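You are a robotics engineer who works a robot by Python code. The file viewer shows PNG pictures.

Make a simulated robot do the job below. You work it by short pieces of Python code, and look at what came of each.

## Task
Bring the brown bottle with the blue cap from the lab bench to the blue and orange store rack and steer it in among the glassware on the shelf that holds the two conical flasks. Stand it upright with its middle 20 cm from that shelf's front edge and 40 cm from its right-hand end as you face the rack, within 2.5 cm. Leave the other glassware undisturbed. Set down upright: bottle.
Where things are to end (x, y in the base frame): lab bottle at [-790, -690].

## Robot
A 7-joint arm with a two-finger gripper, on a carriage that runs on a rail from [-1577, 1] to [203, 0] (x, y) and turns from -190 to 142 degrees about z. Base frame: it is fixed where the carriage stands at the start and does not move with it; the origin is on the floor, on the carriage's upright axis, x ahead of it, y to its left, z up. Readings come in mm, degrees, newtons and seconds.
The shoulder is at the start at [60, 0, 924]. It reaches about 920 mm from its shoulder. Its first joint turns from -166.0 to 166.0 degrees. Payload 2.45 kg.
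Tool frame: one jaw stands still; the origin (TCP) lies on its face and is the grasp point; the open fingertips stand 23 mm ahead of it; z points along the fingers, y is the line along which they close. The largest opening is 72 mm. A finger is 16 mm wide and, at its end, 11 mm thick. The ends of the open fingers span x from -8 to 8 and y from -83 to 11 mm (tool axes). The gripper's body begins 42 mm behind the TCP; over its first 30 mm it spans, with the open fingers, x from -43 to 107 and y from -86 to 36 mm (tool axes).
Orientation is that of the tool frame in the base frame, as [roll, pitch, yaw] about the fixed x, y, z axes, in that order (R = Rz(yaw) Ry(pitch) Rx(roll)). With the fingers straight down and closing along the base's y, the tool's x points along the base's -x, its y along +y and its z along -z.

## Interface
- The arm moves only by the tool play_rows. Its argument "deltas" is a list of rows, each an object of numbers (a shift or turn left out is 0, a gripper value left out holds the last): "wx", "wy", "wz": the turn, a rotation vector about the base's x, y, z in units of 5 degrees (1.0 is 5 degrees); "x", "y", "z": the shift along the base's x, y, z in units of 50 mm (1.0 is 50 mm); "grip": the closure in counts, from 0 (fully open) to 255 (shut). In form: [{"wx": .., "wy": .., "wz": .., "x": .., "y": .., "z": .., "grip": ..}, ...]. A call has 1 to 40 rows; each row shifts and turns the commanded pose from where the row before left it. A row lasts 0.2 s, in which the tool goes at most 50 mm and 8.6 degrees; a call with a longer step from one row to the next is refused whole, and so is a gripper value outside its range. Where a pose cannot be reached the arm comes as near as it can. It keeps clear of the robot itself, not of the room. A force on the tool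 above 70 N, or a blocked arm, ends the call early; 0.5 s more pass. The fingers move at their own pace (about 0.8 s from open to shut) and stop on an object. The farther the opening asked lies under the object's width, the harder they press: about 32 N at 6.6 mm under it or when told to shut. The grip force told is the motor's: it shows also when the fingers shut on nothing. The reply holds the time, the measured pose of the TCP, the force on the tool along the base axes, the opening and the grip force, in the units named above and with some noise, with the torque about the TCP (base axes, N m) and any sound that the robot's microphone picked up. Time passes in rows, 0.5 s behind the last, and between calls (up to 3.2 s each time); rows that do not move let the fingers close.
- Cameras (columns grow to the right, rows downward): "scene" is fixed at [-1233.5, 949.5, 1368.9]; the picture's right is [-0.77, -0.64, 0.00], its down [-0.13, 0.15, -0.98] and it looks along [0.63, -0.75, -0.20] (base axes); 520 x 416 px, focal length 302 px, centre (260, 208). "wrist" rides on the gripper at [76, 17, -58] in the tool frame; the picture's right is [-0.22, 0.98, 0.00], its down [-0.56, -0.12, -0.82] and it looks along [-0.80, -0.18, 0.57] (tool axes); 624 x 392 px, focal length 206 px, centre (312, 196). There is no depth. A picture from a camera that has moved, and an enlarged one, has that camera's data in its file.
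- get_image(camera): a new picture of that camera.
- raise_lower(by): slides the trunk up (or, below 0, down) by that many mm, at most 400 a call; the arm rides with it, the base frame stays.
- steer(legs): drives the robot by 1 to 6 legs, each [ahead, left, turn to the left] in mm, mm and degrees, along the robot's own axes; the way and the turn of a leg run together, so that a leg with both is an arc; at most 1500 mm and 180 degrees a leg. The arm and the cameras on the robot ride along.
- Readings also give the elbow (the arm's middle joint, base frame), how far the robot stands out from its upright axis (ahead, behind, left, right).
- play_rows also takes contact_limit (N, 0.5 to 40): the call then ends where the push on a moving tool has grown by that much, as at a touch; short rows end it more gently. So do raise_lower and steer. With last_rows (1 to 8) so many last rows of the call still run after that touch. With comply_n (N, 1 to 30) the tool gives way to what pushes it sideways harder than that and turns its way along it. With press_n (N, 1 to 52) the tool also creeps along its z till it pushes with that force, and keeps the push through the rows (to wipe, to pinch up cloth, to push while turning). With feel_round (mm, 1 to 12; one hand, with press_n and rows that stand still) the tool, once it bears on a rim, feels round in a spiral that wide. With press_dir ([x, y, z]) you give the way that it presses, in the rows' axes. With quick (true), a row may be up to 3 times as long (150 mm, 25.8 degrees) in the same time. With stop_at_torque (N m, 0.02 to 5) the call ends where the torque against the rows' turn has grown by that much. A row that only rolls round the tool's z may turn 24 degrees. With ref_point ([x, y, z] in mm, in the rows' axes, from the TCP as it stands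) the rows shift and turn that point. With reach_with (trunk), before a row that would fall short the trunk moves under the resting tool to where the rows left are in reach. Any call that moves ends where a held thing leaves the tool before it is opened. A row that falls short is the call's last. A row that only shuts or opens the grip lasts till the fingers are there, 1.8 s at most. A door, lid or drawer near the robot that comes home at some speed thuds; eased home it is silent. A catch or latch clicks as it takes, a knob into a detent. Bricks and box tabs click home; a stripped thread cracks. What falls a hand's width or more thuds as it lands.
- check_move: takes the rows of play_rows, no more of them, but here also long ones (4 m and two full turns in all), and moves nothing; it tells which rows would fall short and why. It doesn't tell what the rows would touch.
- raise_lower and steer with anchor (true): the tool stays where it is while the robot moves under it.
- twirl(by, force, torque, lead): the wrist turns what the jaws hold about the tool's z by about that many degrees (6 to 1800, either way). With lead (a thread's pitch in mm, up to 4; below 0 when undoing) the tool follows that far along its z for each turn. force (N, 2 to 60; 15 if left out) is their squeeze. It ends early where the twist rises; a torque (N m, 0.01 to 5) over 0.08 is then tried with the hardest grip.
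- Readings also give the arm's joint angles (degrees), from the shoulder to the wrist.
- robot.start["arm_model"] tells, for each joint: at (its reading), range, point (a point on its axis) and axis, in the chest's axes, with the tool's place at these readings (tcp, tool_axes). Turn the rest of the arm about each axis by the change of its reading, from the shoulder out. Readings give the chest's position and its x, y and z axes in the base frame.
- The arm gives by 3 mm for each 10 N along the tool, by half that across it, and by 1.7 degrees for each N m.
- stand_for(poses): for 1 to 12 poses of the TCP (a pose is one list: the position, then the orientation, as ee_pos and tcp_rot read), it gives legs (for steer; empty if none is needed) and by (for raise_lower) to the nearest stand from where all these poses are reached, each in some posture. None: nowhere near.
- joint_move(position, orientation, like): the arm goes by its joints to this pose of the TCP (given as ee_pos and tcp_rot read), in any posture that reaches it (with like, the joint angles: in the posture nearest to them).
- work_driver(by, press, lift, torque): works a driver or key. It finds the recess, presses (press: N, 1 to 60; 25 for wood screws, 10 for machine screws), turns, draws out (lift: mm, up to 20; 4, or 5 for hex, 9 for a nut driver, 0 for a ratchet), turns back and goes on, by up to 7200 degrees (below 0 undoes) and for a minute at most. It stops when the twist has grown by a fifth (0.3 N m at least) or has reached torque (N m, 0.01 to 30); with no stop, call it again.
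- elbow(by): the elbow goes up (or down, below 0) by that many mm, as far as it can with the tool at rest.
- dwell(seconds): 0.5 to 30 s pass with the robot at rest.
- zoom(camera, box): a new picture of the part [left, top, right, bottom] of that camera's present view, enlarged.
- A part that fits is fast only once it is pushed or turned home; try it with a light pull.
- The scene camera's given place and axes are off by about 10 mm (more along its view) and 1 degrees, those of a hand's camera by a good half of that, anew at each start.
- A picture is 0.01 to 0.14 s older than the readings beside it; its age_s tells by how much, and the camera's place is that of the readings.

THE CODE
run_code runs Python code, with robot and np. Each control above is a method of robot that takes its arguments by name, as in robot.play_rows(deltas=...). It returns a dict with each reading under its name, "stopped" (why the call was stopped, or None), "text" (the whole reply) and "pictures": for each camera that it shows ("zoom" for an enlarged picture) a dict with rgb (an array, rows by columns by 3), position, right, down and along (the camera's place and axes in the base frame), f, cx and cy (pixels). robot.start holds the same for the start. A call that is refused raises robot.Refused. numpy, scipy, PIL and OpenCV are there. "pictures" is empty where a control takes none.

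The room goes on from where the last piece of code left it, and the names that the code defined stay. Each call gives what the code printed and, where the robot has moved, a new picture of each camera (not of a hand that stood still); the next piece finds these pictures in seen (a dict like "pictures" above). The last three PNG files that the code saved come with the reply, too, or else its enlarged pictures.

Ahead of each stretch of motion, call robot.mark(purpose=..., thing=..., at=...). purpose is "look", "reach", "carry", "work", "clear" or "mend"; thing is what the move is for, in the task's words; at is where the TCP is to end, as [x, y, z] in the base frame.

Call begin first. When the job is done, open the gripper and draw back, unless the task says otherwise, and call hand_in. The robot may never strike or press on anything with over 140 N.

Request:
begin()

```text
The code runs in /workdir/runs/start0.
clock: 0.0
ee_pos: [-129.0, -380.7, 1260.8]
tcp_rot: [179.9, 0.0, 180.0]
contact_force: [1.1, 0.4, -0.3]
torque: [0.01, 0.04, 0.0]
finger_gap: 72.2
grasp_force: 0.0
joint angles: [117.2, 12.6, 1.0, 60.5, -51.4, 136.2, -167.5]
elbow: [5.3, -111.2, 1313.3]
trunk travel left (down, up): [-407.0, 183.0]
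robot x, y, heading: [-1.4, 0.1, 0.2]
stands out: [413.0, 1787.0, 218.0, 466.0]
chest position: [-0.4, 0.8, 924.8]
chest axes: [[1.0, 0.0, 0.0], [0.0, 1.0, 0.0], [0.0, 0.0, 1.0]]
at 0 s; pictures: scene, wrist
```

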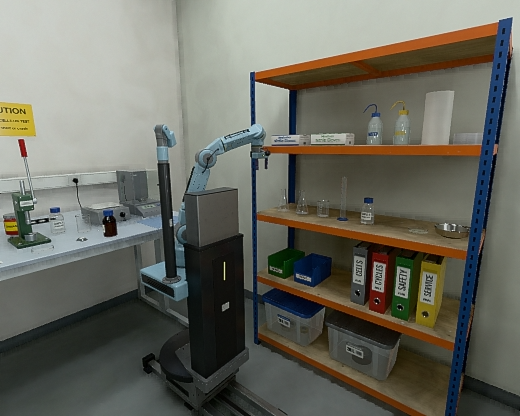

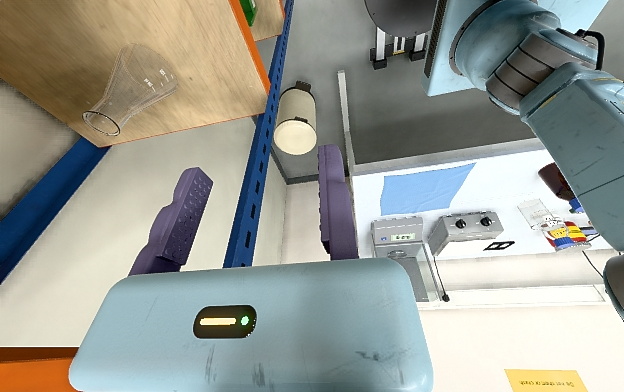

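```python
import pprint
s=robot.start
for k,v in s.items():
    if k not in('pictures',): print(k, v)
for c,p in s['pictures'].items():
    print(c,{k:v for k,v in p.items() if k!='rgb'})
from PIL import Image
def zsave(cam,box,name):
    r=robot.zoom(camera=cam,box=box)
    p=r['pictures']['zoom']
    Image.fromarray(p['rgb']).save(name)
    print(name,p['rgb'].shape,{k:v for k,v in p.items() if k!='rgb'})
    return p
z1=zsave('scene',[0,150,180,294],'z1.png')
z2=zsave('scene',[250,150,400,270],'z2.png')
z3=zsave('scene',[0,0,520,416],'z3.png')
```

```text
stopped None
text clock: 0.0
ee_pos: [-129.0, -380.7, 1260.8]
tcp_rot: [179.9, 0.0, 180.0]
contact_force: [1.1, 0.4, -0.3]
torque: [0.01, 0.04, 0.0]
finger_gap: 72.2
grasp_force: 0.0
joint angles: [117.2, 12.6, 1.0, 60.5, -51.4, 136.2, -167.5]
elbow: [5.3, -111.2, 1313.3]
trunk travel left (down, up): [-407.0, 183.0]
robot x, y, heading: [-1.4, 0.1, 0.2]
stands out: [413.0, 1787.0, 218.0, 466.0]
chest position: [-0.4, 0.8, 924.8]
chest axes: [[1.0, 0.0, 0.0], [0.0, 1.0, 0.0], [0.0, 0.0, 1.0]]
clock 0.0
ee_pos [-129.0, -380.7, 1260.8]
tcp_rot [179.9, 0.0, 180.0]
contact_force [1.1, 0.4, -0.3]
torque [0.01, 0.04, 0.0]
finger_gap 72.2
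grasp_force 0.0
joint angles [117.2, 12.6, 1.0, 60.5, -51.4, 136.2, -167.5]
elbow [5.3, -111.2, 1313.3]
trunk travel left (down, up) [-407.0, 183.0]
robot x, y, heading [-1.4, 0.1, 0.2]
stands out [413.0, 1787.0, 218.0, 466.0]
chest position [-0.4, 0.8, 924.8]
chest axes [[1.0, 0.0, 0.0], [0.0, 1.0, 0.0], [0.0, 0.0, 1.0]]
arm_model {'at': [117.16, 12.57, 0.95, 60.5, -51.39, 136.19, -167.46], 'range': [[-164.0, 164.0], [-84.0, 118.0], [-147.0, 147.0], [2.0, 147.0], [-164.0, 164.0], [-164.0, 164.0], [-172.0, 172.0]], 'point': [[60.0, 0.0, -168.4], [60.0, 0.0, 0.0], [47.9, -23.6, 118.8], [3.2, -112.1, 387.8], [-36.0, -191.0, 454.6], [-129.4, -380.1, 518.8], [-129.4, -380.1, 448.8]], 'axis': [[0.0, 0.0, -1.0], [0.8897, -0.4565, 0.0], [-0.0994, -0.1937, 0.976], [0.897, -0.442, 0.0036], [-0.4238, -0.8577, 0.2912], [0.1878, -0.8456, -0.4997], [0.0003, -0.0005, -1.0]], 'slides': [False, False, False, False, False, False, False], 'tcp': [-129.3, -380.2, 337.2], 'tool_axes': [[-1.0, 0.0005, -0.0003], [0.0005, 1.0, -0.0004], [0.0003, -0.0005, -1.0]]}
scene {'position': array([-1233.5,   949.5,  1368.9]), 'right': array([-0.7689, -0.6394,  0.    ]), 'down': array([-0.1255,  0.151 , -0.9805]), 'along': array([ 0.6269, -0.7539, -0.1964]), 'f': 301.8, 'cx': 260.0, 'cy': 208.0, 'age_s': 0.099}
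wrist {'position': array([-204.5, -363.8, 1320.7]), 'right': array([ 2.174e-01,  9.761e-01, -9.000e-04]), 'down': array([ 0.5608, -0.1242,  0.8186]), 'along': array([ 0.7989, -0.1784, -0.5743]), 'f': 206.5, 'cx': 312.0, 'cy': 196.0, 'age_s': 0.09}
z1.png (416, 520, 3) {'position': array([-1233.5,   949.5,  1368.9]), 'right': array([-0.7689, -0.6394,  0.    ]), 'down': array([-0.1255,  0.151 , -0.9805]), 'along': array([ 0.6269, -0.7539, -0.1964]), 'f': 871.9, 'cx': 751.1, 'cy': 167.6, 'age_s': 0.099}
z2.png (416, 520, 3) {'position': array([-1233.5,   949.5,  1368.9]), 'right': array([-0.7689, -0.6394,  0.    ]), 'down': array([-0.1255,  0.151 , -0.9805]), 'along': array([ 0.6269, -0.7539, -0.1964]), 'f': 1046.2, 'cx': 34.7, 'cy': 201.1, 'age_s': 0.099}
z3.png (416, 520, 3) {'position': array([-1233.5,   949.5,  1368.9]), 'right': array([-0.7689, -0.6394,  0.    ]), 'down': array([-0.1255,  0.151 , -0.9805]), 'along': array([ 0.6269, -0.7539, -0.1964]), 'f': 301.8, 'cx': 260.0, 'cy': 208.0, 'age_s': 0.099}
at 0 s; pictures: z1.png, z2.png, z3.png
```

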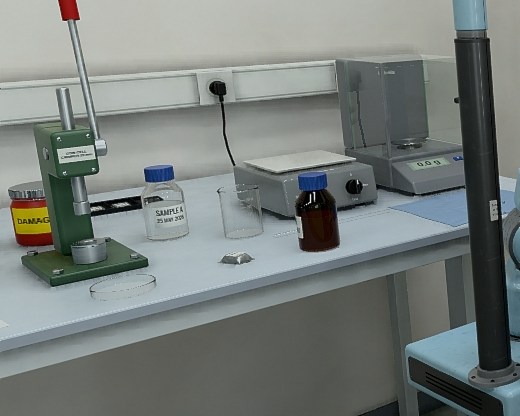

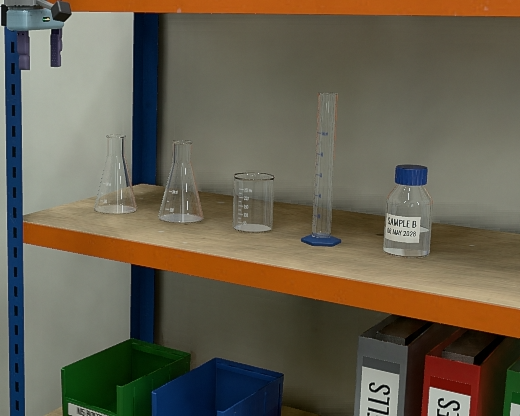

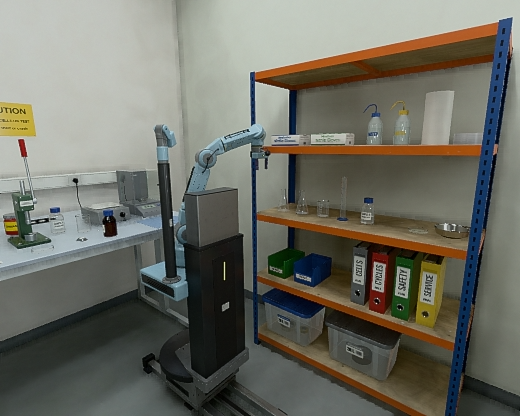

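```python
import cv2
def zs(cam,box,name,sc=2):
    r=robot.zoom(camera=cam,box=box)
    p=r['pictures']['zoom']
    im=cv2.resize(p['rgb'],None,fx=sc,fy=sc,interpolation=cv2.INTER_CUBIC)
    q=dict(p); q['rgb']=im; q['f']=p['f']*sc; q['cx']=p['cx']*sc; q['cy']=p['cy']*sc
    Image.fromarray(im).save(name)
    print(name,im.shape,q['f'],q['cx'],q['cy'])
    return q
def ray(p,u,v):
    d=np.array(p['along'])+np.array(p['right'])*(u-p['cx'])/p['f']+np.array(p['down'])*(v-p['cy'])/p['f']
    return np.array(p['position']),d/np.linalg.norm(d)
def hit(p,u,v,ax,val):
    o,d=ray(p,u,v); return o+d*(val-o[ax])/d[ax]
def proj(p,P):
    d=np.array(P)-p['position']; z=d@p['along']
    return np.array([p['cx']+p['f']*(d@p['right'])/z,p['cy']+p['f']*(d@p['down'])/z])
def tri(*rs):
    A=np.zeros((3,3));b=np.zeros(3)
    for o,d in rs:
        M=np.eye(3)-np.outer(d,d);A+=M;b+=M@o
    P=np.linalg.solve(A,b)
    return P,[round(float(np.linalg.norm(np.cross(P-o,d))),1) for o,d in rs]
np.set_printoptions(precision=1,suppress=True)
a1=zs('scene',[340,170,510,306],'z1.png')
a2=zs('wrist',[504,150,624,240],'z2.png')
a3=zs('scene',[70,190,150,254],'z3.png')
```

```text
z1.png (832, 1040, 3) 1846.2 -489.4 232.4
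z2.png (784, 1248, 3) 1798.8 -1469.8 400.8
z3.png (832, 1040, 3) 3923.4 2470.0 234.0
at 0 s; pictures: z1.png, z2.png, z3.png
```

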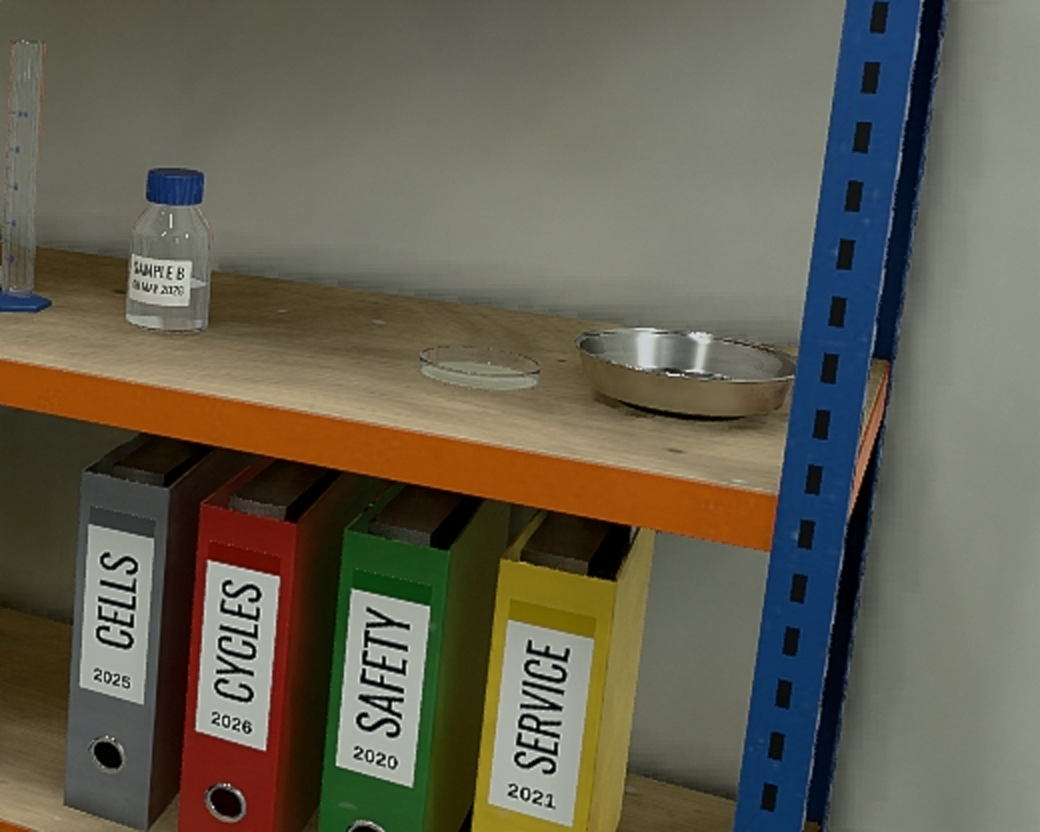

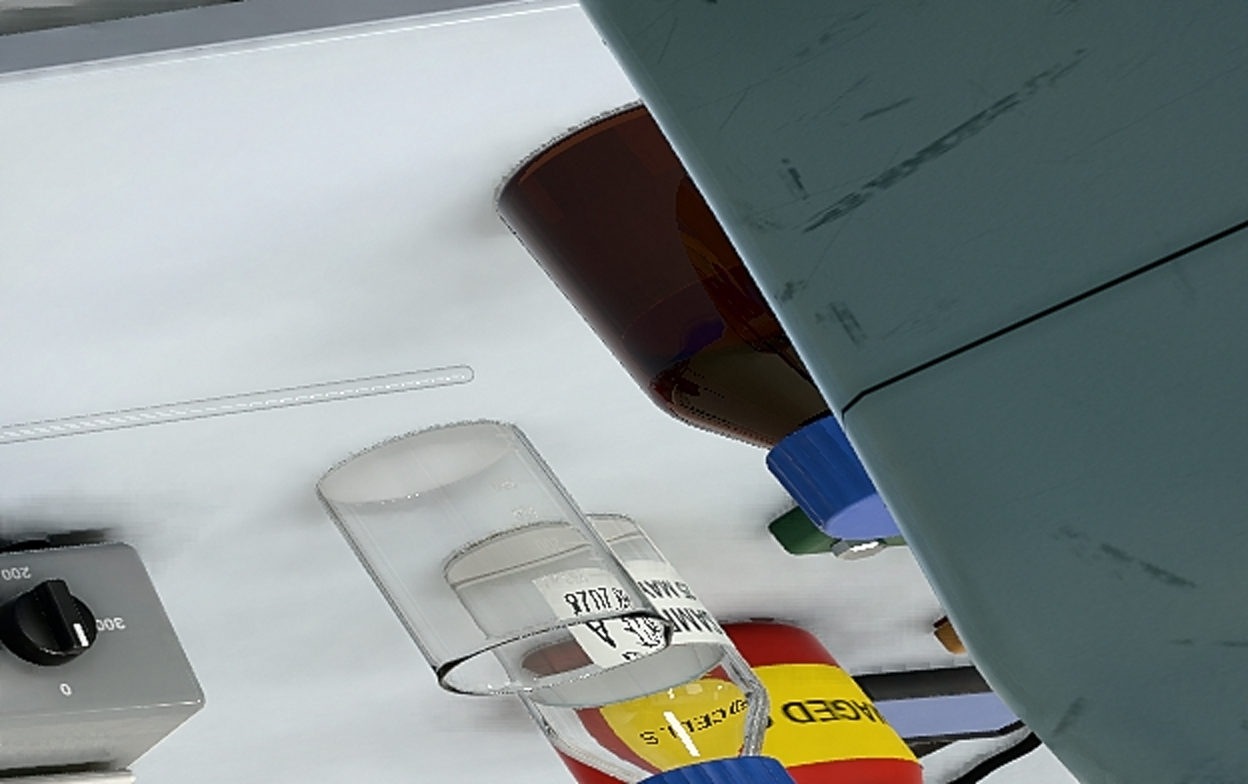

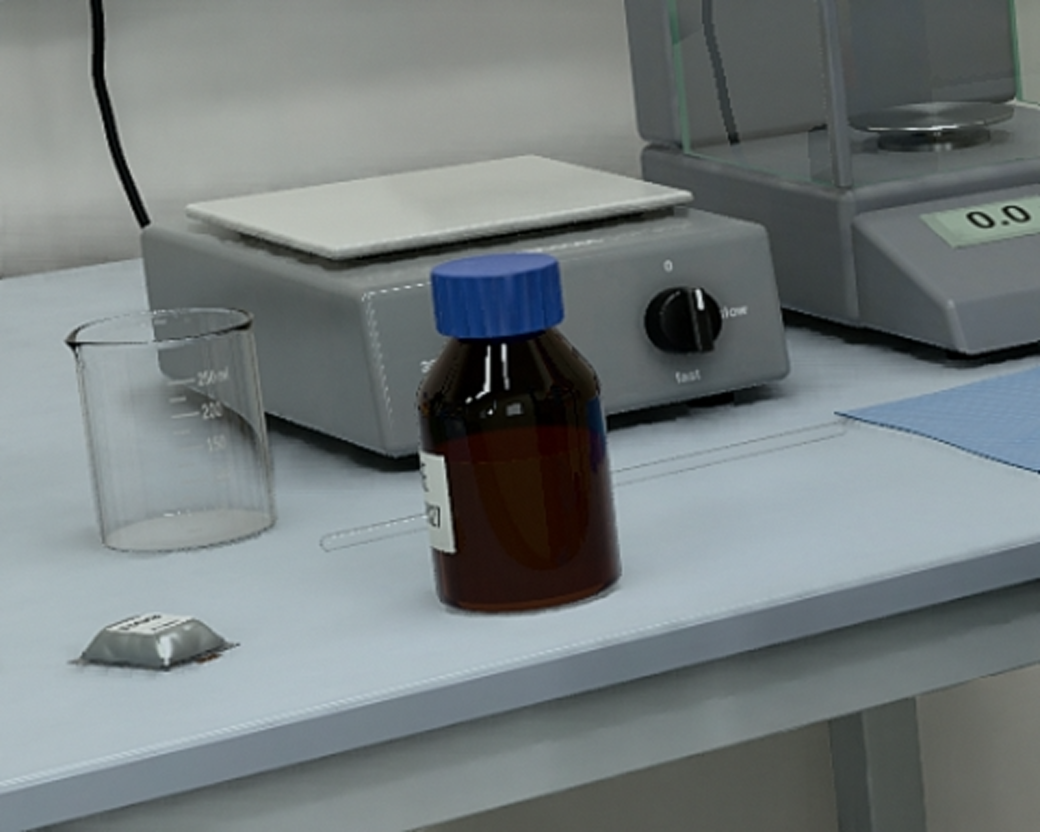

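```python
print('cap',tri(ray(a3,495,266),ray(a2,880,512)))
print('beaker bot',tri(ray(a3,188,530),ray(a2,418,463)))
print('beaker top',tri(ray(a3,162,326),ray(a2,553,655)))
b1=zs('wrist',[60,0,330,170],'z1.png')
b2=zs('scene',[240,165,320,229],'z2.png')
b3=zs('scene',[230,110,310,174],'z3.png')
```

```text
cap (array([ 420.5,  244.9, 1031.3]), [3.8, 3.8])
beaker bot (array([623.1, 301.8, 892.9]), [4.4, 4.4])
beaker top (array([624.9, 302.2, 985.7]), [4.3, 4.3])
z1.png (784, 1248, 3) 952.4 1163.6 904.0
z2.png (832, 1040, 3) 3923.4 260.0 559.0
z3.png (832, 1040, 3) 3923.4 390.0 1274.0
at 0 s; pictures: z1.png, z2.png, z3.png
```

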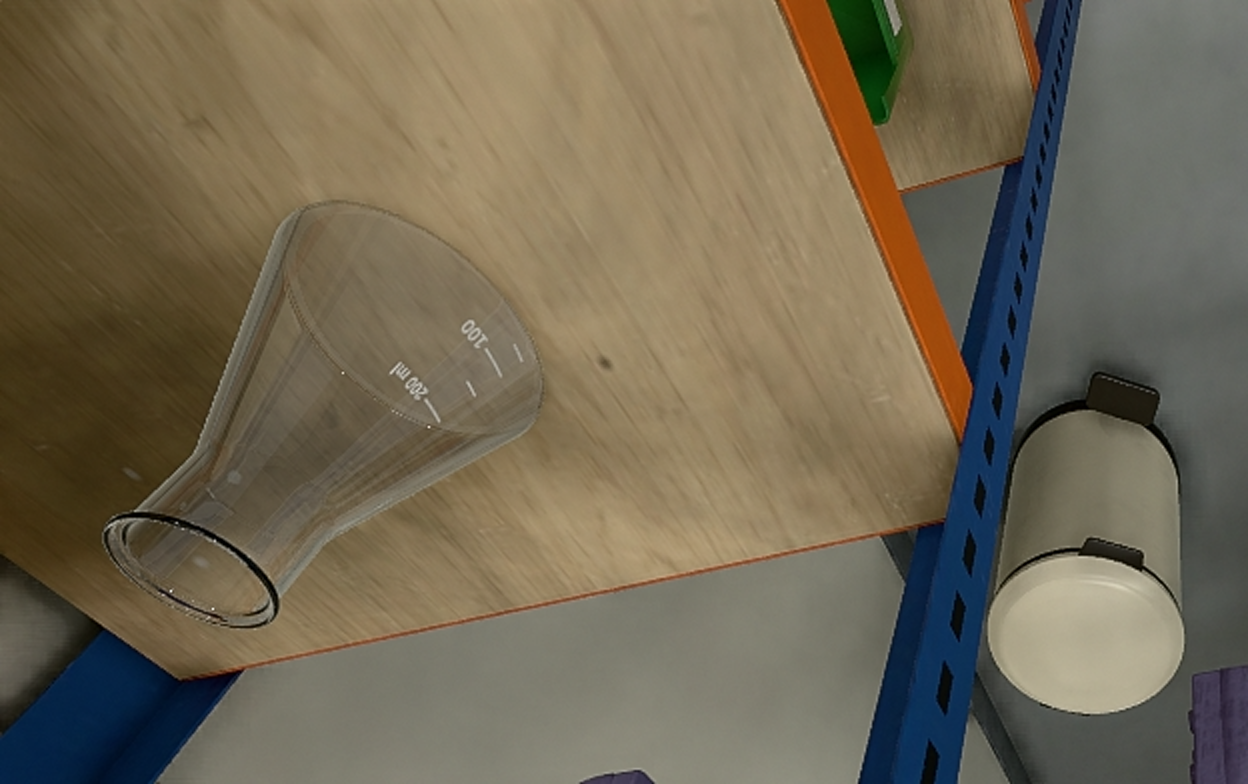

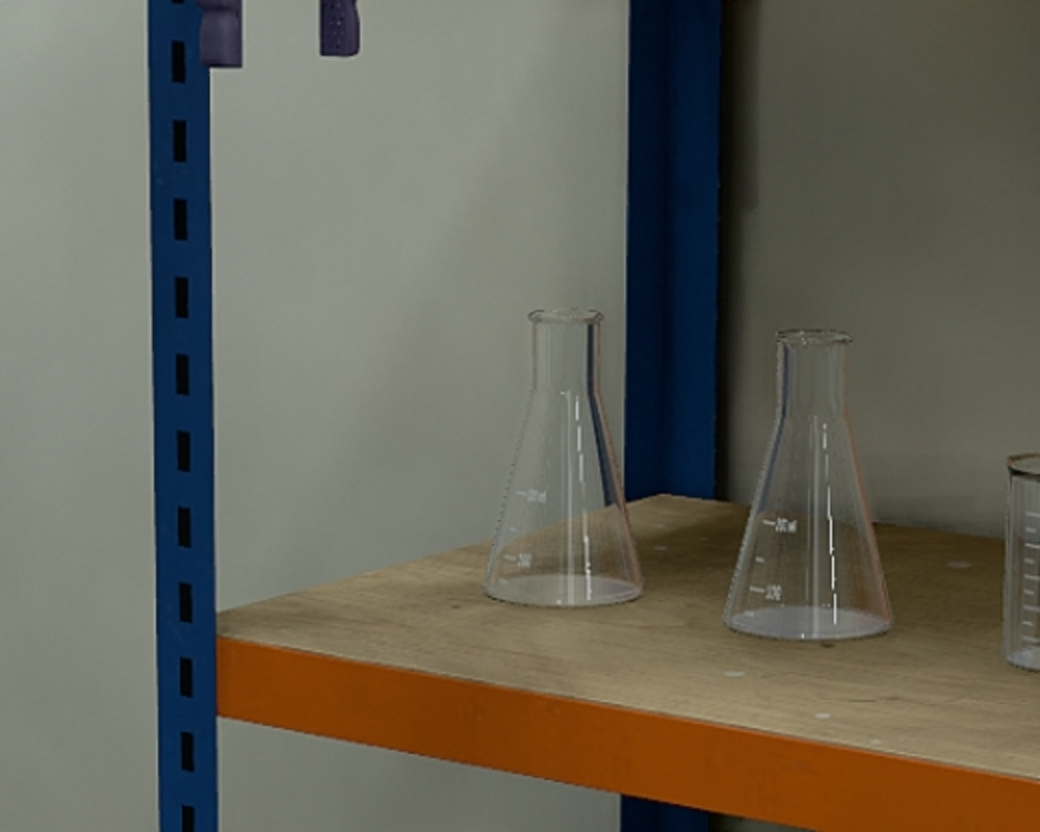

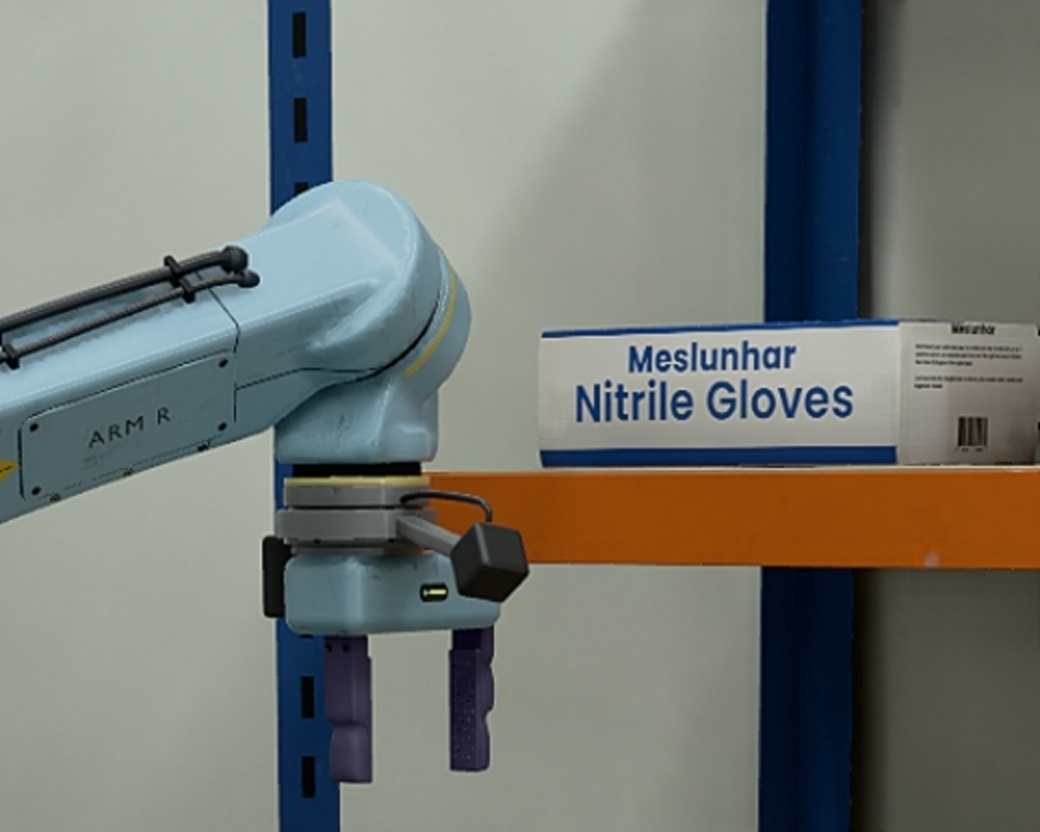

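```python
print('flask top',tri(ray(b1,192,570),ray(b2,566,317)))
print('flask bot',tri(ray(b1,413,316),ray(b2,564,588)))
print('back corner',tri(ray(b1,182,679),ray(b2,664,494)))
from scipy.spatial.transform import Rotation as Rot
def Rm(r): return Rot.from_euler('xyz',r,degrees=True).as_matrix()
R=Rm(s['tcp_rot']);P=np.array(s['ee_pos'])
for t in ([0,5.5,23],[0,-77.5,23],[76,17,-58]):
    print(t,proj(b3,P+R@t))
for zsh in (940,950,960,970):
    print(zsh)
    print(' front edge',hit(b2,216,638,2,zsh),hit(b2,1038,778,2,zsh),hit(a1,0,361,2,zsh),hit(a1,778,497,2,zsh))
    print(' wrist front edge',hit(b1,778,0,2,zsh),hit(b1,960,441,2,zsh),' side',hit(b1,942,520,2,zsh),hit(b1,182,679,2,zsh))
    print(' sampleB',hit(a1,167,322,2,zsh),'petri',hit(a1,479,374,2,zsh),'bowl',hit(a1,685,395,2,zsh),'back right',hit(a1,888,362,2,zsh))
```

```text
flask top (array([-107.2, -647.3, 1103.1]), [2.1, 2.1])
flask bot (array([-109.5, -648.3,  964.8]), [3.3, 3.3])
back corner (array([   1.5, -899.1,  964.5]), [1.1, 1.1])
[0, 5.5, 23] [384.8 793.9]
[0, -77.5, 23] [502.  783.4]
[76, 17, -58] [506.7 610.1]
940
 front edge [  22.6 -526.2  940. ] [-435.2 -540.2  940. ] [-562.1 -529.7  940. ] [-1130.3  -541.4   940. ]
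 wrist front edge [-154.2 -492.2  940. ] [ -16.6 -491.7  940. ]  side [  15.4 -513.5  940. ] [  15.1 -937.3  940. ]
 sampleB [-622.7 -762.5  940. ] petri [-895.6 -752.4  940. ] bowl [-1041.3  -790.8   940. ] back right [-1161.6 -1023.9   940. ]
950
 front edge [  -6.7 -491.8  950. ] [-453.8 -505.5  950. ] [-577.8 -495.2  950. ] [-1132.7  -506.7   950. ]
 wrist front edge [-155.5 -488.8  950. ] [ -21.5 -488.4  950. ]  side [   9.6 -509.5  950. ] [   9.4 -922.2  950. ]
 sampleB [-637.  -722.6  950. ] petri [-903.5 -712.7  950. ] bowl [-1045.7  -750.3   950. ] back right [-1163.3  -977.9   950. ]
960
 front edge [ -36.  -457.4  960. ] [-472.4 -470.8  960. ] [-593.4 -460.7  960. ] [-1135.1  -471.9   960. ]
 wrist front edge [-156.8 -485.5  960. ] [ -26.5 -485.   960. ]  side [   3.8 -505.6  960. ] [   3.6 -907.2  960. ]
 sampleB [-651.2 -682.7  960. ] petri [-911.4 -673.   960. ] bowl [-1050.2  -709.7   960. ] back right [-1165.   -931.9   960. ]
970
 front edge [ -65.3 -423.   970. ] [-491. -436.  970.] [-609.1 -426.2  970. ] [-1137.5  -437.1   970. ]
 wrist front edge [-158.1 -482.1  970. ] [ -31.4 -481.7  970. ]  side [  -1.9 -501.7  970. ] [  -2.2 -892.1  970. ]
 sampleB [-665.5 -642.8  970. ] petri [-919.3 -633.3  970. ] bowl [-1054.7  -669.1   970. ] back right [-1166.7  -885.9   970. ]
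at 0 s; pictures: none, as the robot has not moved
```

```python
c1=zs('scene',[100,110,300,270],'z1.png')
c2=zs('scene',[90,240,310,416],'z2.png')
c3=zs('wrist',[312,0,624,196],'z3.png')
```

```text
z1.png (832, 1040, 3) 1569.4 832.0 509.6
z2.png (832, 1040, 3) 1426.6 803.6 -151.2
z3.png (784, 1248, 3) 826.0 0.0 784.0
at 0 s; pictures: z1.png, z2.png, z3.png
```

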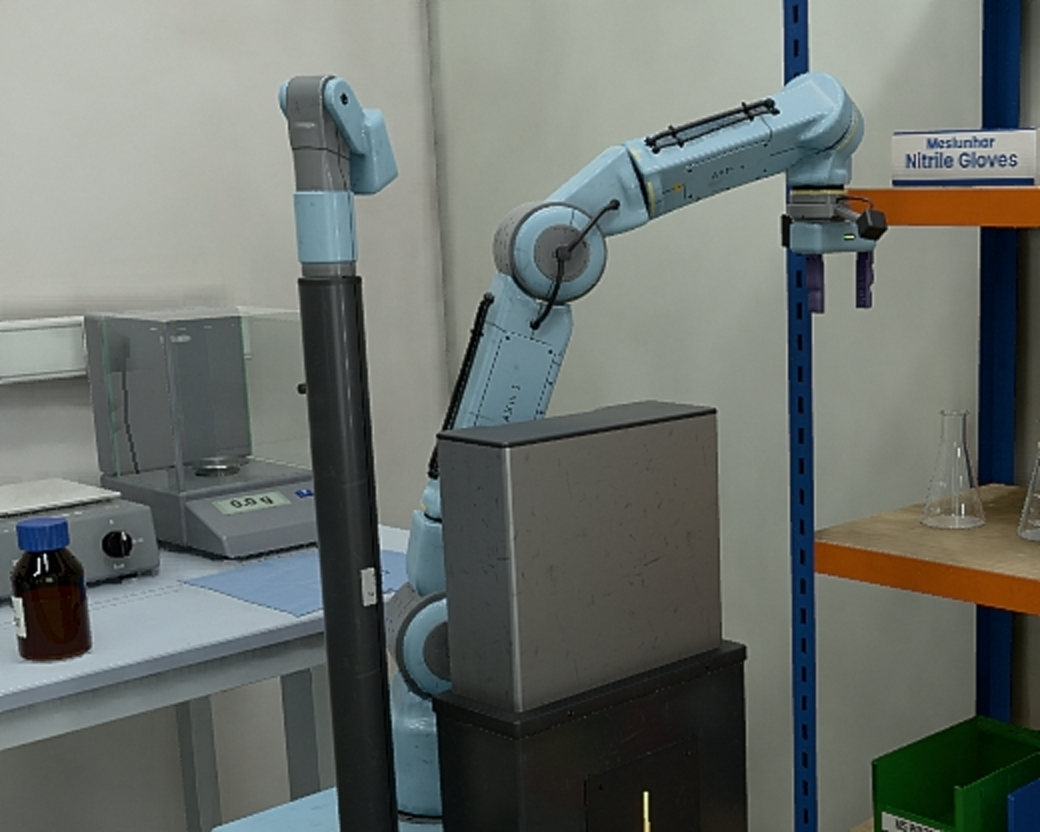

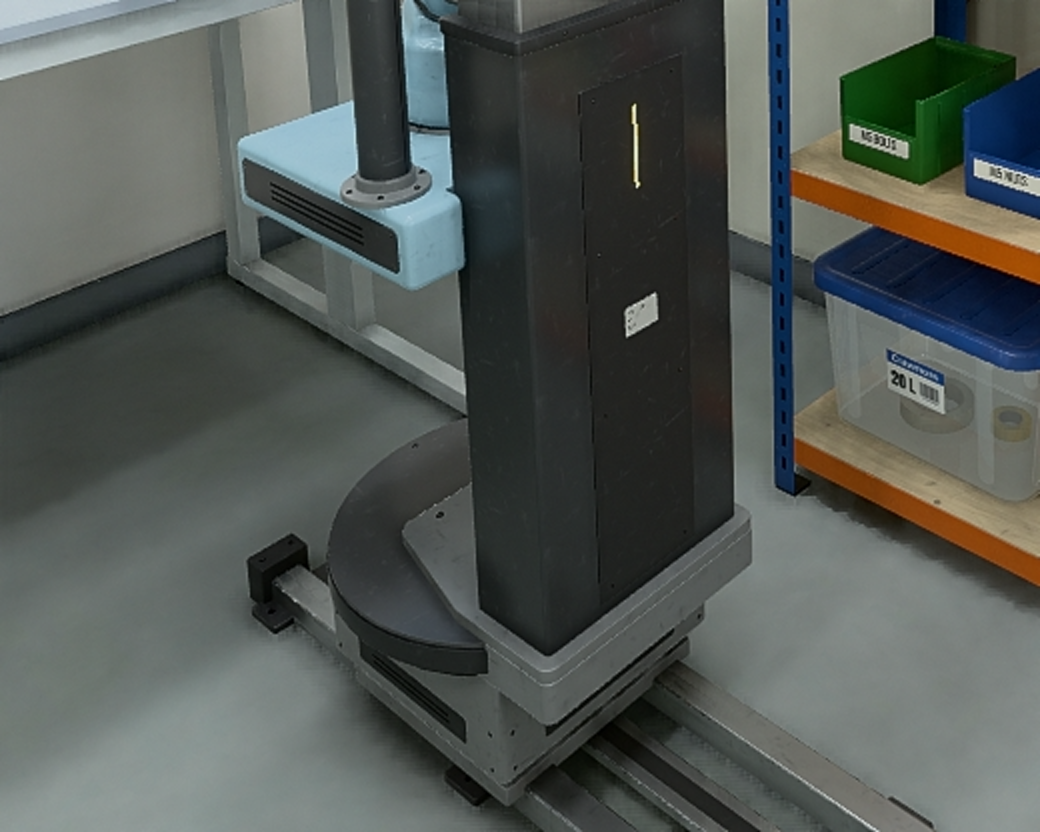

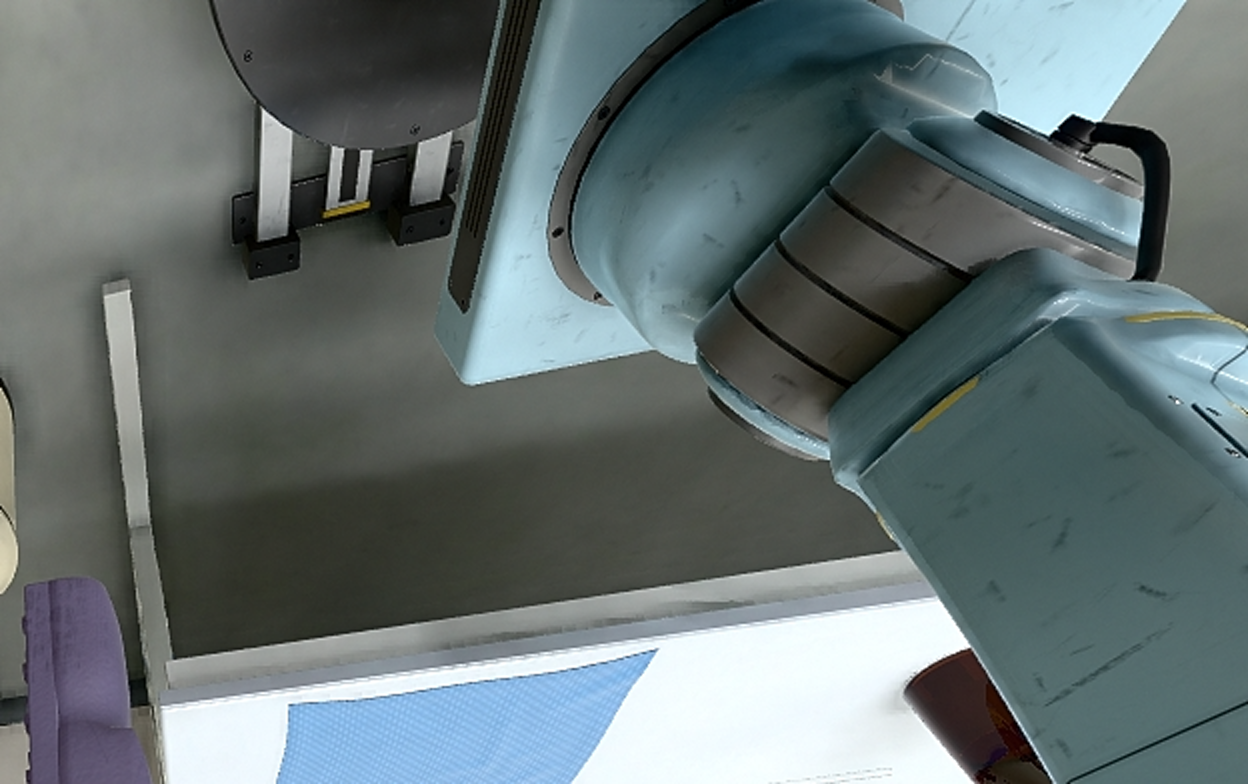

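```python
from scipy.optimize import least_squares
am=s['arm_model']
q0=np.array(am['at']);rng=np.array(am['range']);pts=np.array(am['point']);axs=np.array(am['axis']);axs/=np.linalg.norm(axs,axis=1)[:,None]
tcp0=np.array(am['tcp']);TA=np.array(am['tool_axes']).T
def fk(q,chest=(np.array([-0.4,0.8,924.8]),0.2)):
    R=Rot.from_euler('z',chest[1],degrees=True).as_matrix();t=np.array(chest[0],float);J=[]
    for i in range(7):
        J.append(R@pts[i]+t)
        Ri=Rot.from_rotvec(axs[i]*np.radians(q[i]-q0[i])).as_matrix()
        t=t+R@(pts[i]-Ri@pts[i]);R=R@Ri
    return R@tcp0+t,R@TA,np.array(J)
def toolR(head,tilt,up=True):
    h=np.array([np.cos(np.radians(head)),np.sin(np.radians(head)),0]);t=np.radians(tilt)
    z=h*np.cos(t)+np.array([0,0,-np.sin(t)]);x=h*np.sin(t)+np.array([0,0,np.cos(t)])
    if not up:x=-x
    return np.column_stack([x,np.cross(z,x),z])
def rpy(R): return [float(a) for a in Rot.from_matrix(R).as_euler('xyz',degrees=True)]
def ik(P,R,qi,chest=(np.array([-0.4,0.8,924.8]),0.2),w3=0.02):
    def f(q):
        p,r,_=fk(q,chest)
        return np.r_[p-P,300*Rot.from_matrix(r@R.T).as_rotvec(),w3*q[2]]
    r=least_squares(f,np.clip(qi,rng[:,0]+.1,rng[:,1]-.1),bounds=(rng[:,0],rng[:,1]))
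    return r.x,np.linalg.norm(r.fun[:6])
print('bench edge',hit(c3,165,708,2,893),hit(c3,930,598,2,893),hit(a3,0,795,2,893),hit(a3,1039,540,2,893))
print('mast',[hit(c2,385,187,2,z) for z in (680,700,720)])
rs=np.random.RandomState(0)
for head,tilt in ((34,0),(34,15),(34,30),(34,45),(10,20),(60,20),(0,30)):
  for up in (True,False):
    R=toolR(head,tilt,up);P=np.array([420,245,1019])+24*R[:,1]
    sols=[]
    for k in range(10):
        qi=np.r_[-30,0,0,120,rs.uniform(-150,150,3)]
        q,e=ik(P,R,qi)
        if e<1 and not any(np.abs(q-a).max()<5 for a in sols): sols.append(q)
    print(head,tilt,up,*sols)
```

```text
bench edge [ 316.  -345.4  893. ] [312.  170.3 893. ] [311.9 483.3 893. ] [331.9  61.9 893. ]
mast [array([ 88.2,  97.3, 680. ]), array([ 49.8, 122.1, 700. ]), array([ 11.5, 146.8, 720. ])]
34 0 True
34 0 False
34 15 True [-143.2  -64.8  -71.   146.1 -164.    88.9 -108.7] [ -28.7    3.8    0.   146.1    6.9  -52.5 -162.5] [-152.3  -84.   -60.   146.1   80.2 -112.1  115.7] [-28.7   3.8  -0.  146.1 159.1  52.5 -10.2]
34 15 False [-39.3   3.8   0.  146.1  21.3 -52.5  10. ] [  84.3  -84.    60.1  146.1  100.   111.6 -115.4]
34 30 True [-155.7  -84.   -53.3  139.2  103.5 -120.8  115. ] [-29.    0.    0.  139.2 161.8  22.7   3.6] [-155.7  -84.   -53.3  139.2 -159.2  120.8 -147.7]
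34 30 False [-38.9   0.1   0.  139.3  19.  -22.8  -4.2] [  87.8  -84.    53.4  139.2   76.7  120.3 -114.6]
34 45 True [ -29.5   -0.1   -0.   131.  -142.3   -6.   -37.7] [-29.5  -0.1   0.  131.   34.6   6.  139.4]
34 45 False [ -38.4   -0.1    0.   131.   143.6   -6.1 -137.3] [-38.4  -0.1   0.  131.  -39.6   6.1  39.7]
10 20 True [-44.    3.1   0.  142.7  62.9 -51.2 166.5] [ -43.9    3.1    0.   142.7 -144.1   51.2  -40.5] [-118.6   17.7  -85.3  142.7   39.3  -35.6 -172. ] [ 80.7 -84.   58.3 142.7  99.   78.6  93.1] [  60.8  -20.9   92.1  142.7 -164.    33.5   -2.9] [-117.9   35.7  -96.5  142.7  164.    30.4   36.2] [ 80.7 -84.   58.3 142.7 -36.4 -78.6 -42.4]
10 20 False [-51.5   6.6   0.  138.1  73.5 -54.6 -17.4] [ 10.5  68.2 109.  138.1 164.  158.5  36.5] [ -51.5    6.6    0.   138.1 -135.4   54.6  133.7]
60 20 True [-15.7   7.1  -0.  137.4 103.3  55.9  18.2] [ -15.7    7.1   -0.   137.4  -47.   -55.9 -132.1]
60 20 False [ -22.9    3.4   -0.   142.4  113.3   52.6 -165.4] [ 51.3  19.8  86.1 142.4 139.   34.1 172. ] [-22.9   3.4   0.  142.4 -38.9 -52.6  42.3]
0 30 True [ -47.1    2.6    0.   136.1 -112.2   46.8  -60.8] [-47.1   2.6   0.  136.1  92.2 -46.8 143.7] [ 80.  -84.   55.4 136.1  79.7  75.  113. ] [ 57.8 -30.1  84.9 136.1  50.8  -7.4 172. ]
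0 30 False [-119.9   38.6  -92.5  130.2 -164.    -1.4 -149.5] [-52.7   7.2   0.  130.2  99.5 -51.  -37.8] [ -52.7    7.2    0.   130.2 -107.3   51.   115.4] [ -84.3  105.7 -145.3  130.2  -38.8 -113.8 -172. ]
at 0 s; pictures: none, as the robot has not moved
```

```python
print('upper beam',hit(b3,700,470,1,-487),hit(b3,700,566,1,-487))
import itertools
def box(x,y,z,n=3): return np.array(list(itertools.product(np.linspace(*x,n),np.linspace(*y,n),np.linspace(*z,n))))
G=np.vstack([box((-8,8),(-83,11),(-42,23)),box((-43,30),(-86,36),(-110,-42)),box((50,107),(-5,40),(-95,-42))])
def clear(q,chest=(np.array([-0.4,0.8,924.8]),0.2)):
    p,R,J=fk(q,chest);W=G@R.T+p
    return p,R,J,W
Rg=toolR(5,32);cap=np.array([420,245,1019.])
Pg=cap+36*Rg[:,1]
Ppre=Pg-100*Rg[:,2]
qpre,e=ik(Ppre,Rg,np.array([-47,2,0,136,-112,47,-61.]));print(qpre,e,Ppre)
qg,e=ik(Pg,Rg,qpre);print(qg,e)
def qpath(t):
    w=np.full(7,t)
    w[1]=1-(1-t)**3; w[3]=1-(1-t)**1.3
    return q0+(qpre-q0)*w
for t in np.linspace(0,1,16):
    p,R,J,W=clear(qpath(t))
    print(round(t,2),p,np.round(R[:,2],2)*100,'min y',W[:,1].min().round(),'wrist',J[5],'elbow',J[3],'minz',W[:,2].min().round(),'maxx',W[:,0].max().round())
```

```text
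upper beam [-215.7 -487.  1376.7] [-216.5 -487.  1335.3]
[-55.9 -13.7   0.  139.8 -92.9  49.  -82.7] 3.685267291205453e-13 [ 338.7  201.7 1072. ]
[ -42.6    0.4   -0.   137.6 -115.1   37.9  -59.3] 1.172983916515562e-13
0.0 [-128.4 -379.8 1262. ] [   0.   -0. -100.] min y -466.0 wrist [-128.5 -379.7 1443.6] elbow [   3.2 -111.3 1312.6] minz 1239.0 maxx -85.0
0.07 [ -61.8 -380.  1262.7] [-12.   1. -99.] min y -470.0 wrist [ -40.7 -381.2 1443. ] elbow [  35.7  -87.8 1321.9] minz 1237.0 maxx 6.0
0.13 [  -2.  -373.5 1259.2] [-23.  -3. -97.] min y -463.0 wrist [  39.4 -368.6 1436. ] elbow [  55.9  -61.1 1327.7] minz 1232.0 maxx 88.0
0.2 [  52.5 -362.5 1252.6] [-32. -10. -94.] min y -449.0 wrist [ 110.8 -344.6 1423.7] elbow [  65.   -35.  1330.8] minz 1224.0 maxx 161.0
0.27 [ 103.4 -348.2 1243.5] [-38. -20. -90.] min y -426.0 wrist [ 173.  -311.2 1407.2] elbow [  64.8  -12.5 1332.2] minz 1215.0 maxx 226.0
0.33 [ 152.3 -330.5 1232.5] [-40. -33. -85.] min y -402.0 wrist [ 225.5 -270.2 1387.3] elbow [  58.     4.6 1332.4] minz 1204.0 maxx 282.0
0.4 [ 200.1 -308.3 1219.9] [-37. -47. -80.] min y -371.0 wrist [ 268.  -222.9 1365. ] elbow [  47.2   15.3 1332. ] minz 1192.0 maxx 330.0
0.47 [ 246.9 -280.  1205.9] [-29. -60. -74.] min y -332.0 wrist [ 299.9 -170.8 1341. ] elbow [  34.9   19.5 1331.3] minz 1178.0 maxx 369.0
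0.53 [ 291.7 -244.  1190.6] [-16. -71. -69.] min y -289.0 wrist [ 320.6 -115.7 1315.9] elbow [  23.2   18.1 1330.5] minz 1164.0 maxx 397.0
0.6 [ 332.5 -199.  1174.1] [  2. -77. -64.] min y -238.0 wrist [ 329.7  -59.5 1290.4] elbow [  13.7   12.  1329.7] minz 1148.0 maxx 420.0
0.67 [ 366.4 -144.7 1156.6] [ 21. -77. -60.] min y -184.0 wrist [ 327.4   -4.4 1265.2] elbow [   7.4    2.7 1329.1] minz 1132.0 maxx 452.0
0.73 [ 390.2  -81.9 1138.2] [ 42. -71. -56.] min y -122.0 wrist [ 314.3   47.3 1240.8] elbow [   4.8   -8.5 1328.6] minz 1114.0 maxx 472.0
0.8 [ 400.9  -12.7 1119.4] [ 60. -58. -54.] min y -53.0 wrist [ 291.4   93.5 1218. ] elbow [   5.9  -20.  1328.4] minz 1096.0 maxx 474.0
0.87 [ 396.2   59.9 1100.9] [ 75. -40. -53.] min y 19.0 wrist [ 260.8  132.7 1197.4] elbow [  10.4  -30.9 1328.2] minz 1078.0 maxx 454.0
0.93 [ 375.2  132.2 1083.8] [ 83. -18. -53.] min y 92.0 wrist [ 224.5  164.  1180. ] elbow [  17.5  -40.4 1328.2] minz 1062.0 maxx 414.0
1.0 [ 338.7  201.7 1072. ] [ 84.   7. -53.] min y 156.0 wrist [ 185.3  188.3 1168.3] elbow [  26.7  -48.1 1328.1] minz 1053.0 maxx 363.0
at 0 s; pictures: none, as the robot has not moved
```

```python
from scipy.interpolate import PchipInterpolator as Pch
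def sample(path,vmax=42,wmax=7.5,N=400,ramp=3,nmin=2):
    ts=np.linspace(0,1,N+1);po=[path(t) for t in ts]
    c=[max(np.linalg.norm(b[0]-a[0])/vmax,np.degrees(Rot.from_matrix(b[1]@a[1].T).magnitude())/wmax)+1e-9 for a,b in zip(po,po[1:])]
    S=np.r_[0,np.cumsum(c)]
    n=nmin
    while True:
        w=np.array([min(1,(i+1)/(ramp+.0),(n-i)/(ramp+.0)) for i in range(n)])
        if w.sum()>=S[-1]:break
        n+=1
    ss=np.r_[0,np.cumsum(w)]/w.sum()*S[-1]
    return [path(t) for t in np.interp(ss,S,ts)]
def torows(po,grip=None):
    rows=[]
    for a,b in zip(po,po[1:]):
        d=(b[0]-a[0])/50;w=np.degrees(Rot.from_matrix(b[1]@a[1].T).as_rotvec())/5
        r=dict(x=d[0],y=d[1],z=d[2],wx=w[0],wy=w[1],wz=w[2]);r={k:float(v) for k,v in r.items()}
        if grip is not None:r['grip']=grip
        rows.append(r)
    return rows
Rg=toolR(5,33);Pg=cap+34*Rg[:,1]
Ppre=Pg-70*Rg[:,2]+np.array([0,0,30])
qpre,e=ik(Ppre,Rg,qpre);print(qpre,Ppre)
R0=Rm(s['tcp_rot']);P0=np.array(s['ee_pos']);L=181.6
sh=np.array([60,0.]);W0=P0-L*R0[:,2];W1=Ppre-L*Rg[:,2]
def cyl(W): d=W[:2]-sh;return np.degrees(np.arctan2(d[1],d[0])),np.linalg.norm(d),W[2]
c0,c1_=cyl(W0),cyl(W1);print(c0,c1_)
az=Pch([0,.15,.5,.8,1],[c0[0],-97,-30,25,c1_[0]]);rr=Pch([0,.15,.5,1],[c0[1],355,290,c1_[1]]);hh=Pch([0,.15,.5,.8,1],[c0[2],1425,1350,1260,c1_[2]])
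Ra=fk(q0)[1]
def path1(t):
    tt=1-(1-t)**1.2
    R=fk(q0+(qpre-q0)*tt)[1]
    R=Rot.from_rotvec(Rot.from_matrix(R0@Ra.T).as_rotvec()*(1-t)).as_matrix()@R
    a=np.radians(az(t));W=np.array([60+rr(t)*np.cos(a),rr(t)*np.sin(a),hh(t)])
    return W+L*R[:,2],R
po=sample(path1);q=q0.copy()
for p,R in po:
    q,e=ik(p,R,q);_,_,J,W=clear(q)
    print(p,q,round(e,1),'miny',W[:,1].min().round(),'minz',W[:,2].min().round(),'maxx',W[:,0].max().round())
rows=torows(po)
print(len(rows));print(robot.check_move(deltas=rows)['text'])
```

```text
[-51.2 -12.1  -0.  134.9 -88.3  44.9 -88.8] [ 364.5  206.  1087.1]
(np.float64(-116.38329318188168), np.float64(425.31743137375423), np.float64(1442.399723407453)) (np.float64(51.601107793902415), np.float64(245.93255683267603), np.float64(1186.0311812097807))
[-129.  -380.7 1260.8] [ 116.5   12.7    0.    60.5  -51.2  136.1 -167.4] 0.0 miny -467.0 minz 1238.0 maxx -86.0
[-120.7 -377.  1259.7] [ 115.    11.4    0.    62.6  -51.7  134.7 -167.3] 0.0 miny -465.0 minz 1235.0 maxx -72.0
[-104.6 -370.1 1257.7] [ 112.1    9.     0.    66.4  -52.8  131.8 -167. ] 0.0 miny -462.0 minz 1231.0 maxx -45.0
[ -81.4 -361.9 1255.2] [ 107.4    5.6    0.    71.4  -54.2  127.4 -166.2] 0.0 miny -455.0 minz 1226.0 maxx -6.0
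[ -58.8 -357.3 1253. ] [ 102.4    2.9    0.    75.7  -55.5  123.  -164.9] 0.0 miny -450.0 minz 1222.0 maxx 31.0
[ -35.6 -357.1 1251.1] [  97.1    0.8    0.    79.1  -56.6  118.7 -163.3] 0.0 miny -447.0 minz 1219.0 maxx 67.0
[  -9.8 -359.6 1249.4] [  91.4   -0.9    0.    81.9  -57.8  114.5 -161.2] 0.0 miny -446.0 minz 1217.0 maxx 104.0
[  19.3 -361.9 1247.5] [  85.3   -2.4    0.    84.6  -58.9  110.4 -158.8] 0.0 miny -443.0 minz 1214.0 maxx 142.0
[  51.3 -362.6 1245.5] [  78.8   -3.7    0.    87.3  -60.   106.5 -156. ] 0.0 miny -436.0 minz 1212.0 maxx 179.0
[  85.3 -360.9 1243.3] [  72.1   -4.9    0.    89.8  -61.2  102.9 -153. ] 0.0 miny -429.0 minz 1210.0 maxx 217.0
[ 120.7 -356.1 1241. ] [  65.3   -6.     0.    92.2  -62.5   99.5 -150. ] 0.0 miny -420.0 minz 1209.0 maxx 253.0
[ 156.5 -347.9 1238.5] [  58.4   -7.     0.    94.5  -63.8   96.3 -147. ] 0.0 miny -409.0 minz 1207.0 maxx 286.0
[ 192.  -336.1 1235.8] [  51.5   -7.9    0.    96.8  -65.1   93.3 -143.9] 0.0 miny -394.0 minz 1205.0 maxx 317.0
[ 226.5 -320.9 1232.8] [  44.7   -8.7    0.    99.   -66.4   90.3 -141. ] 0.0 miny -375.0 minz 1202.0 maxx 344.0
[ 259.3 -302.4 1229.5] [  38.1   -9.5    0.   101.2  -67.6   87.4 -138.2] 0.0 miny -352.0 minz 1200.0 maxx 367.0
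[ 290.  -281.2 1226. ] [  31.7  -10.2    0.   103.2  -68.7   84.4 -135.5] 0.0 miny -326.0 minz 1197.0 maxx 387.0
[ 318.4 -257.1 1222.1] [  25.5  -10.8    0.   105.3  -69.7   81.3 -132.9] 0.0 miny -299.0 minz 1194.0 maxx 408.0
[ 344.6 -229.  1217.4] [  19.2  -11.4    0.   107.4  -70.8   78.5 -130.2] 0.0 miny -271.0 minz 1191.0 maxx 430.0
[ 368.  -197.4 1212. ] [  12.8  -12.     0.   109.5  -71.9   75.8 -127.4] 0.0 miny -240.0 minz 1186.0 maxx 453.0
[ 387.8 -162.8 1205.8] [   6.4  -12.5    0.   111.6  -73.    73.2 -124.6] 0.0 miny -205.0 minz 1181.0 maxx 472.0
[ 403.8 -126.  1198.8] [   0.   -13.     0.   113.8  -74.    70.6 -121.8] 0.0 miny -169.0 minz 1175.0 maxx 486.0
[ 415.6  -87.5 1190.9] [  -6.3  -13.4    0.   116.   -75.1   68.1 -118.9] 0.0 miny -130.0 minz 1167.0 maxx 495.0
[ 423.1  -48.3 1182.2] [ -12.5  -13.7    0.   118.2  -76.2   65.4 -116. ] 0.0 miny -91.0 minz 1159.0 maxx 497.0
[ 426.5   -8.9 1172.6] [ -18.4  -13.9    0.   120.4  -77.2   62.6 -113.1] 0.0 miny -52.0 minz 1150.0 maxx 495.0
[ 425.9   29.9 1162.1] [ -24.1  -14.1    0.   122.6  -78.2   59.5 -110.1] 0.0 miny -13.0 minz 1141.0 maxx 487.0
[ 421.4   68.1 1150.4] [ -29.7  -14.1    0.   124.9  -79.3   56.3 -107. ] 0.0 miny 25.0 minz 1129.0 maxx 475.0
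[ 412.9  105.7 1137.2] [ -35.1  -14.     0.   127.3  -80.6   53.  -103.4] 0.0 miny 63.0 minz 1117.0 maxx 457.0
[ 400.4  141.8 1122.5] [-40.4 -13.6   0.  129.7 -82.4  49.7 -99.4] 0.0 miny 100.0 minz 1102.0 maxx 435.0
[ 384.3  175.7 1106.1] [-45.7 -13.1   0.  132.2 -84.8  46.7 -94.7] 0.0 miny 136.0 minz 1086.0 maxx 409.0
[ 371.6  196.6 1093.9] [-49.3 -12.5   0.  134.  -87.   45.2 -91. ] 0.0 miny 154.0 minz 1075.0 maxx 397.0
[ 364.5  206.  1087.1] [-51.2 -12.1   0.  134.9 -88.3  44.9 -88.8] 0.0 miny 160.0 minz 1068.0 maxx 391.0
30
every row is in reach
at 0 s; pictures: scene, wrist
```

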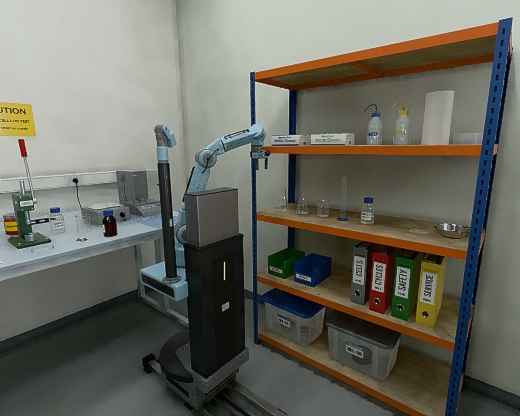

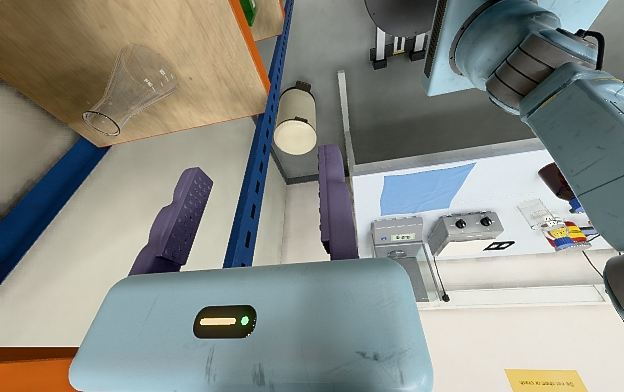

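```python
w0=s['pictures']['wrist']
bal=[hit(w0,372,220,2,893),hit(w0,422,217,2,893)];print('balance front',bal)
print('balance case top front',hit(c1,150,318,1,bal[1][1]),hit(c1,158,478,1,bal[1][1]))
assert hit(c1,150,318,1,bal[1][1])[0]>540
robot.mark(purpose='reach',thing='brown bottle with the blue cap',at=[float(a) for a in Ppre])
r=robot.play_rows(deltas=rows);print(r['text'])
```

```text
balance front [array([ 622.7, -282.8,  893. ]), array([641. , -77.6, 893. ])]
balance case top front [ 794.5  -77.6 1209.6] [809.9 -77.6 992.7]
clock: 6.9
ee_pos: [364.1, 205.9, 1088.5]
tcp_rot: [-179.6, -56.9, 4.9]
contact_force: [0.5, -0.6, 0.1]
torque: [-0.01, 0.06, 0.0]
finger_gap: 72.2
grasp_force: 0.0
joint angles: [20.3, -25.2, 52.1, 134.6, -39.7, 15.2, -119.0]
elbow: [-71.9, 84.2, 1301.4]
joints allow a turn about the tool's z of: [0.0, -80.0]
trunk travel left (down, up): [-407.0, 183.0]
robot x, y, heading: [-1.4, 0.1, 0.2]
stands out: [413.0, 1787.0, 292.0, 219.0]
chest position: [-0.4, 0.8, 924.6]
chest axes: [[1.0, 0.0, 0.0], [0.0, 1.0, 0.0], [0.0, 0.0, 1.0]]
at 7 s; pictures: scene, wrist
```

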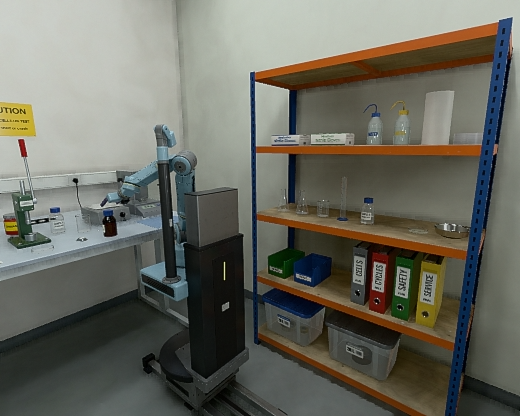

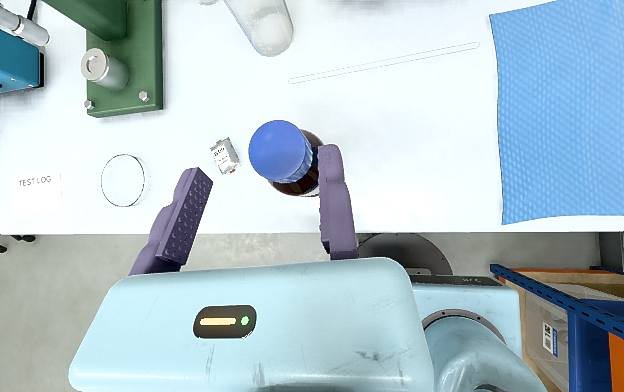

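```python
r1=r
d1=zs('wrist',[200,100,380,213],'z1.png')
d2=zs('scene',[80,175,160,239],'z2.png')
d3=zs('scene',[100,115,225,215],'z3.png')
print(d1['position'],d1['along']*100)
w1=r['pictures']['wrist']
```

```text
z1.png (784, 1248, 3) 1431.8 776.6 665.8
z2.png (832, 1040, 3) 3923.4 2340.0 429.0
z3.png (832, 1040, 3) 2511.0 1331.2 773.8
[ 358.4  188.8 1184.8] [  2.8  18.4 -98.2]
Traceback (most recent call last):
  File "code10", line 7, in <module>
    w1=r['pictures']['wrist']
       ~~~~~~~~~~~~~^^^^^^^^^
KeyError: 'wrist'
at 7 s; pictures: z1.png, z2.png, z3.png
```

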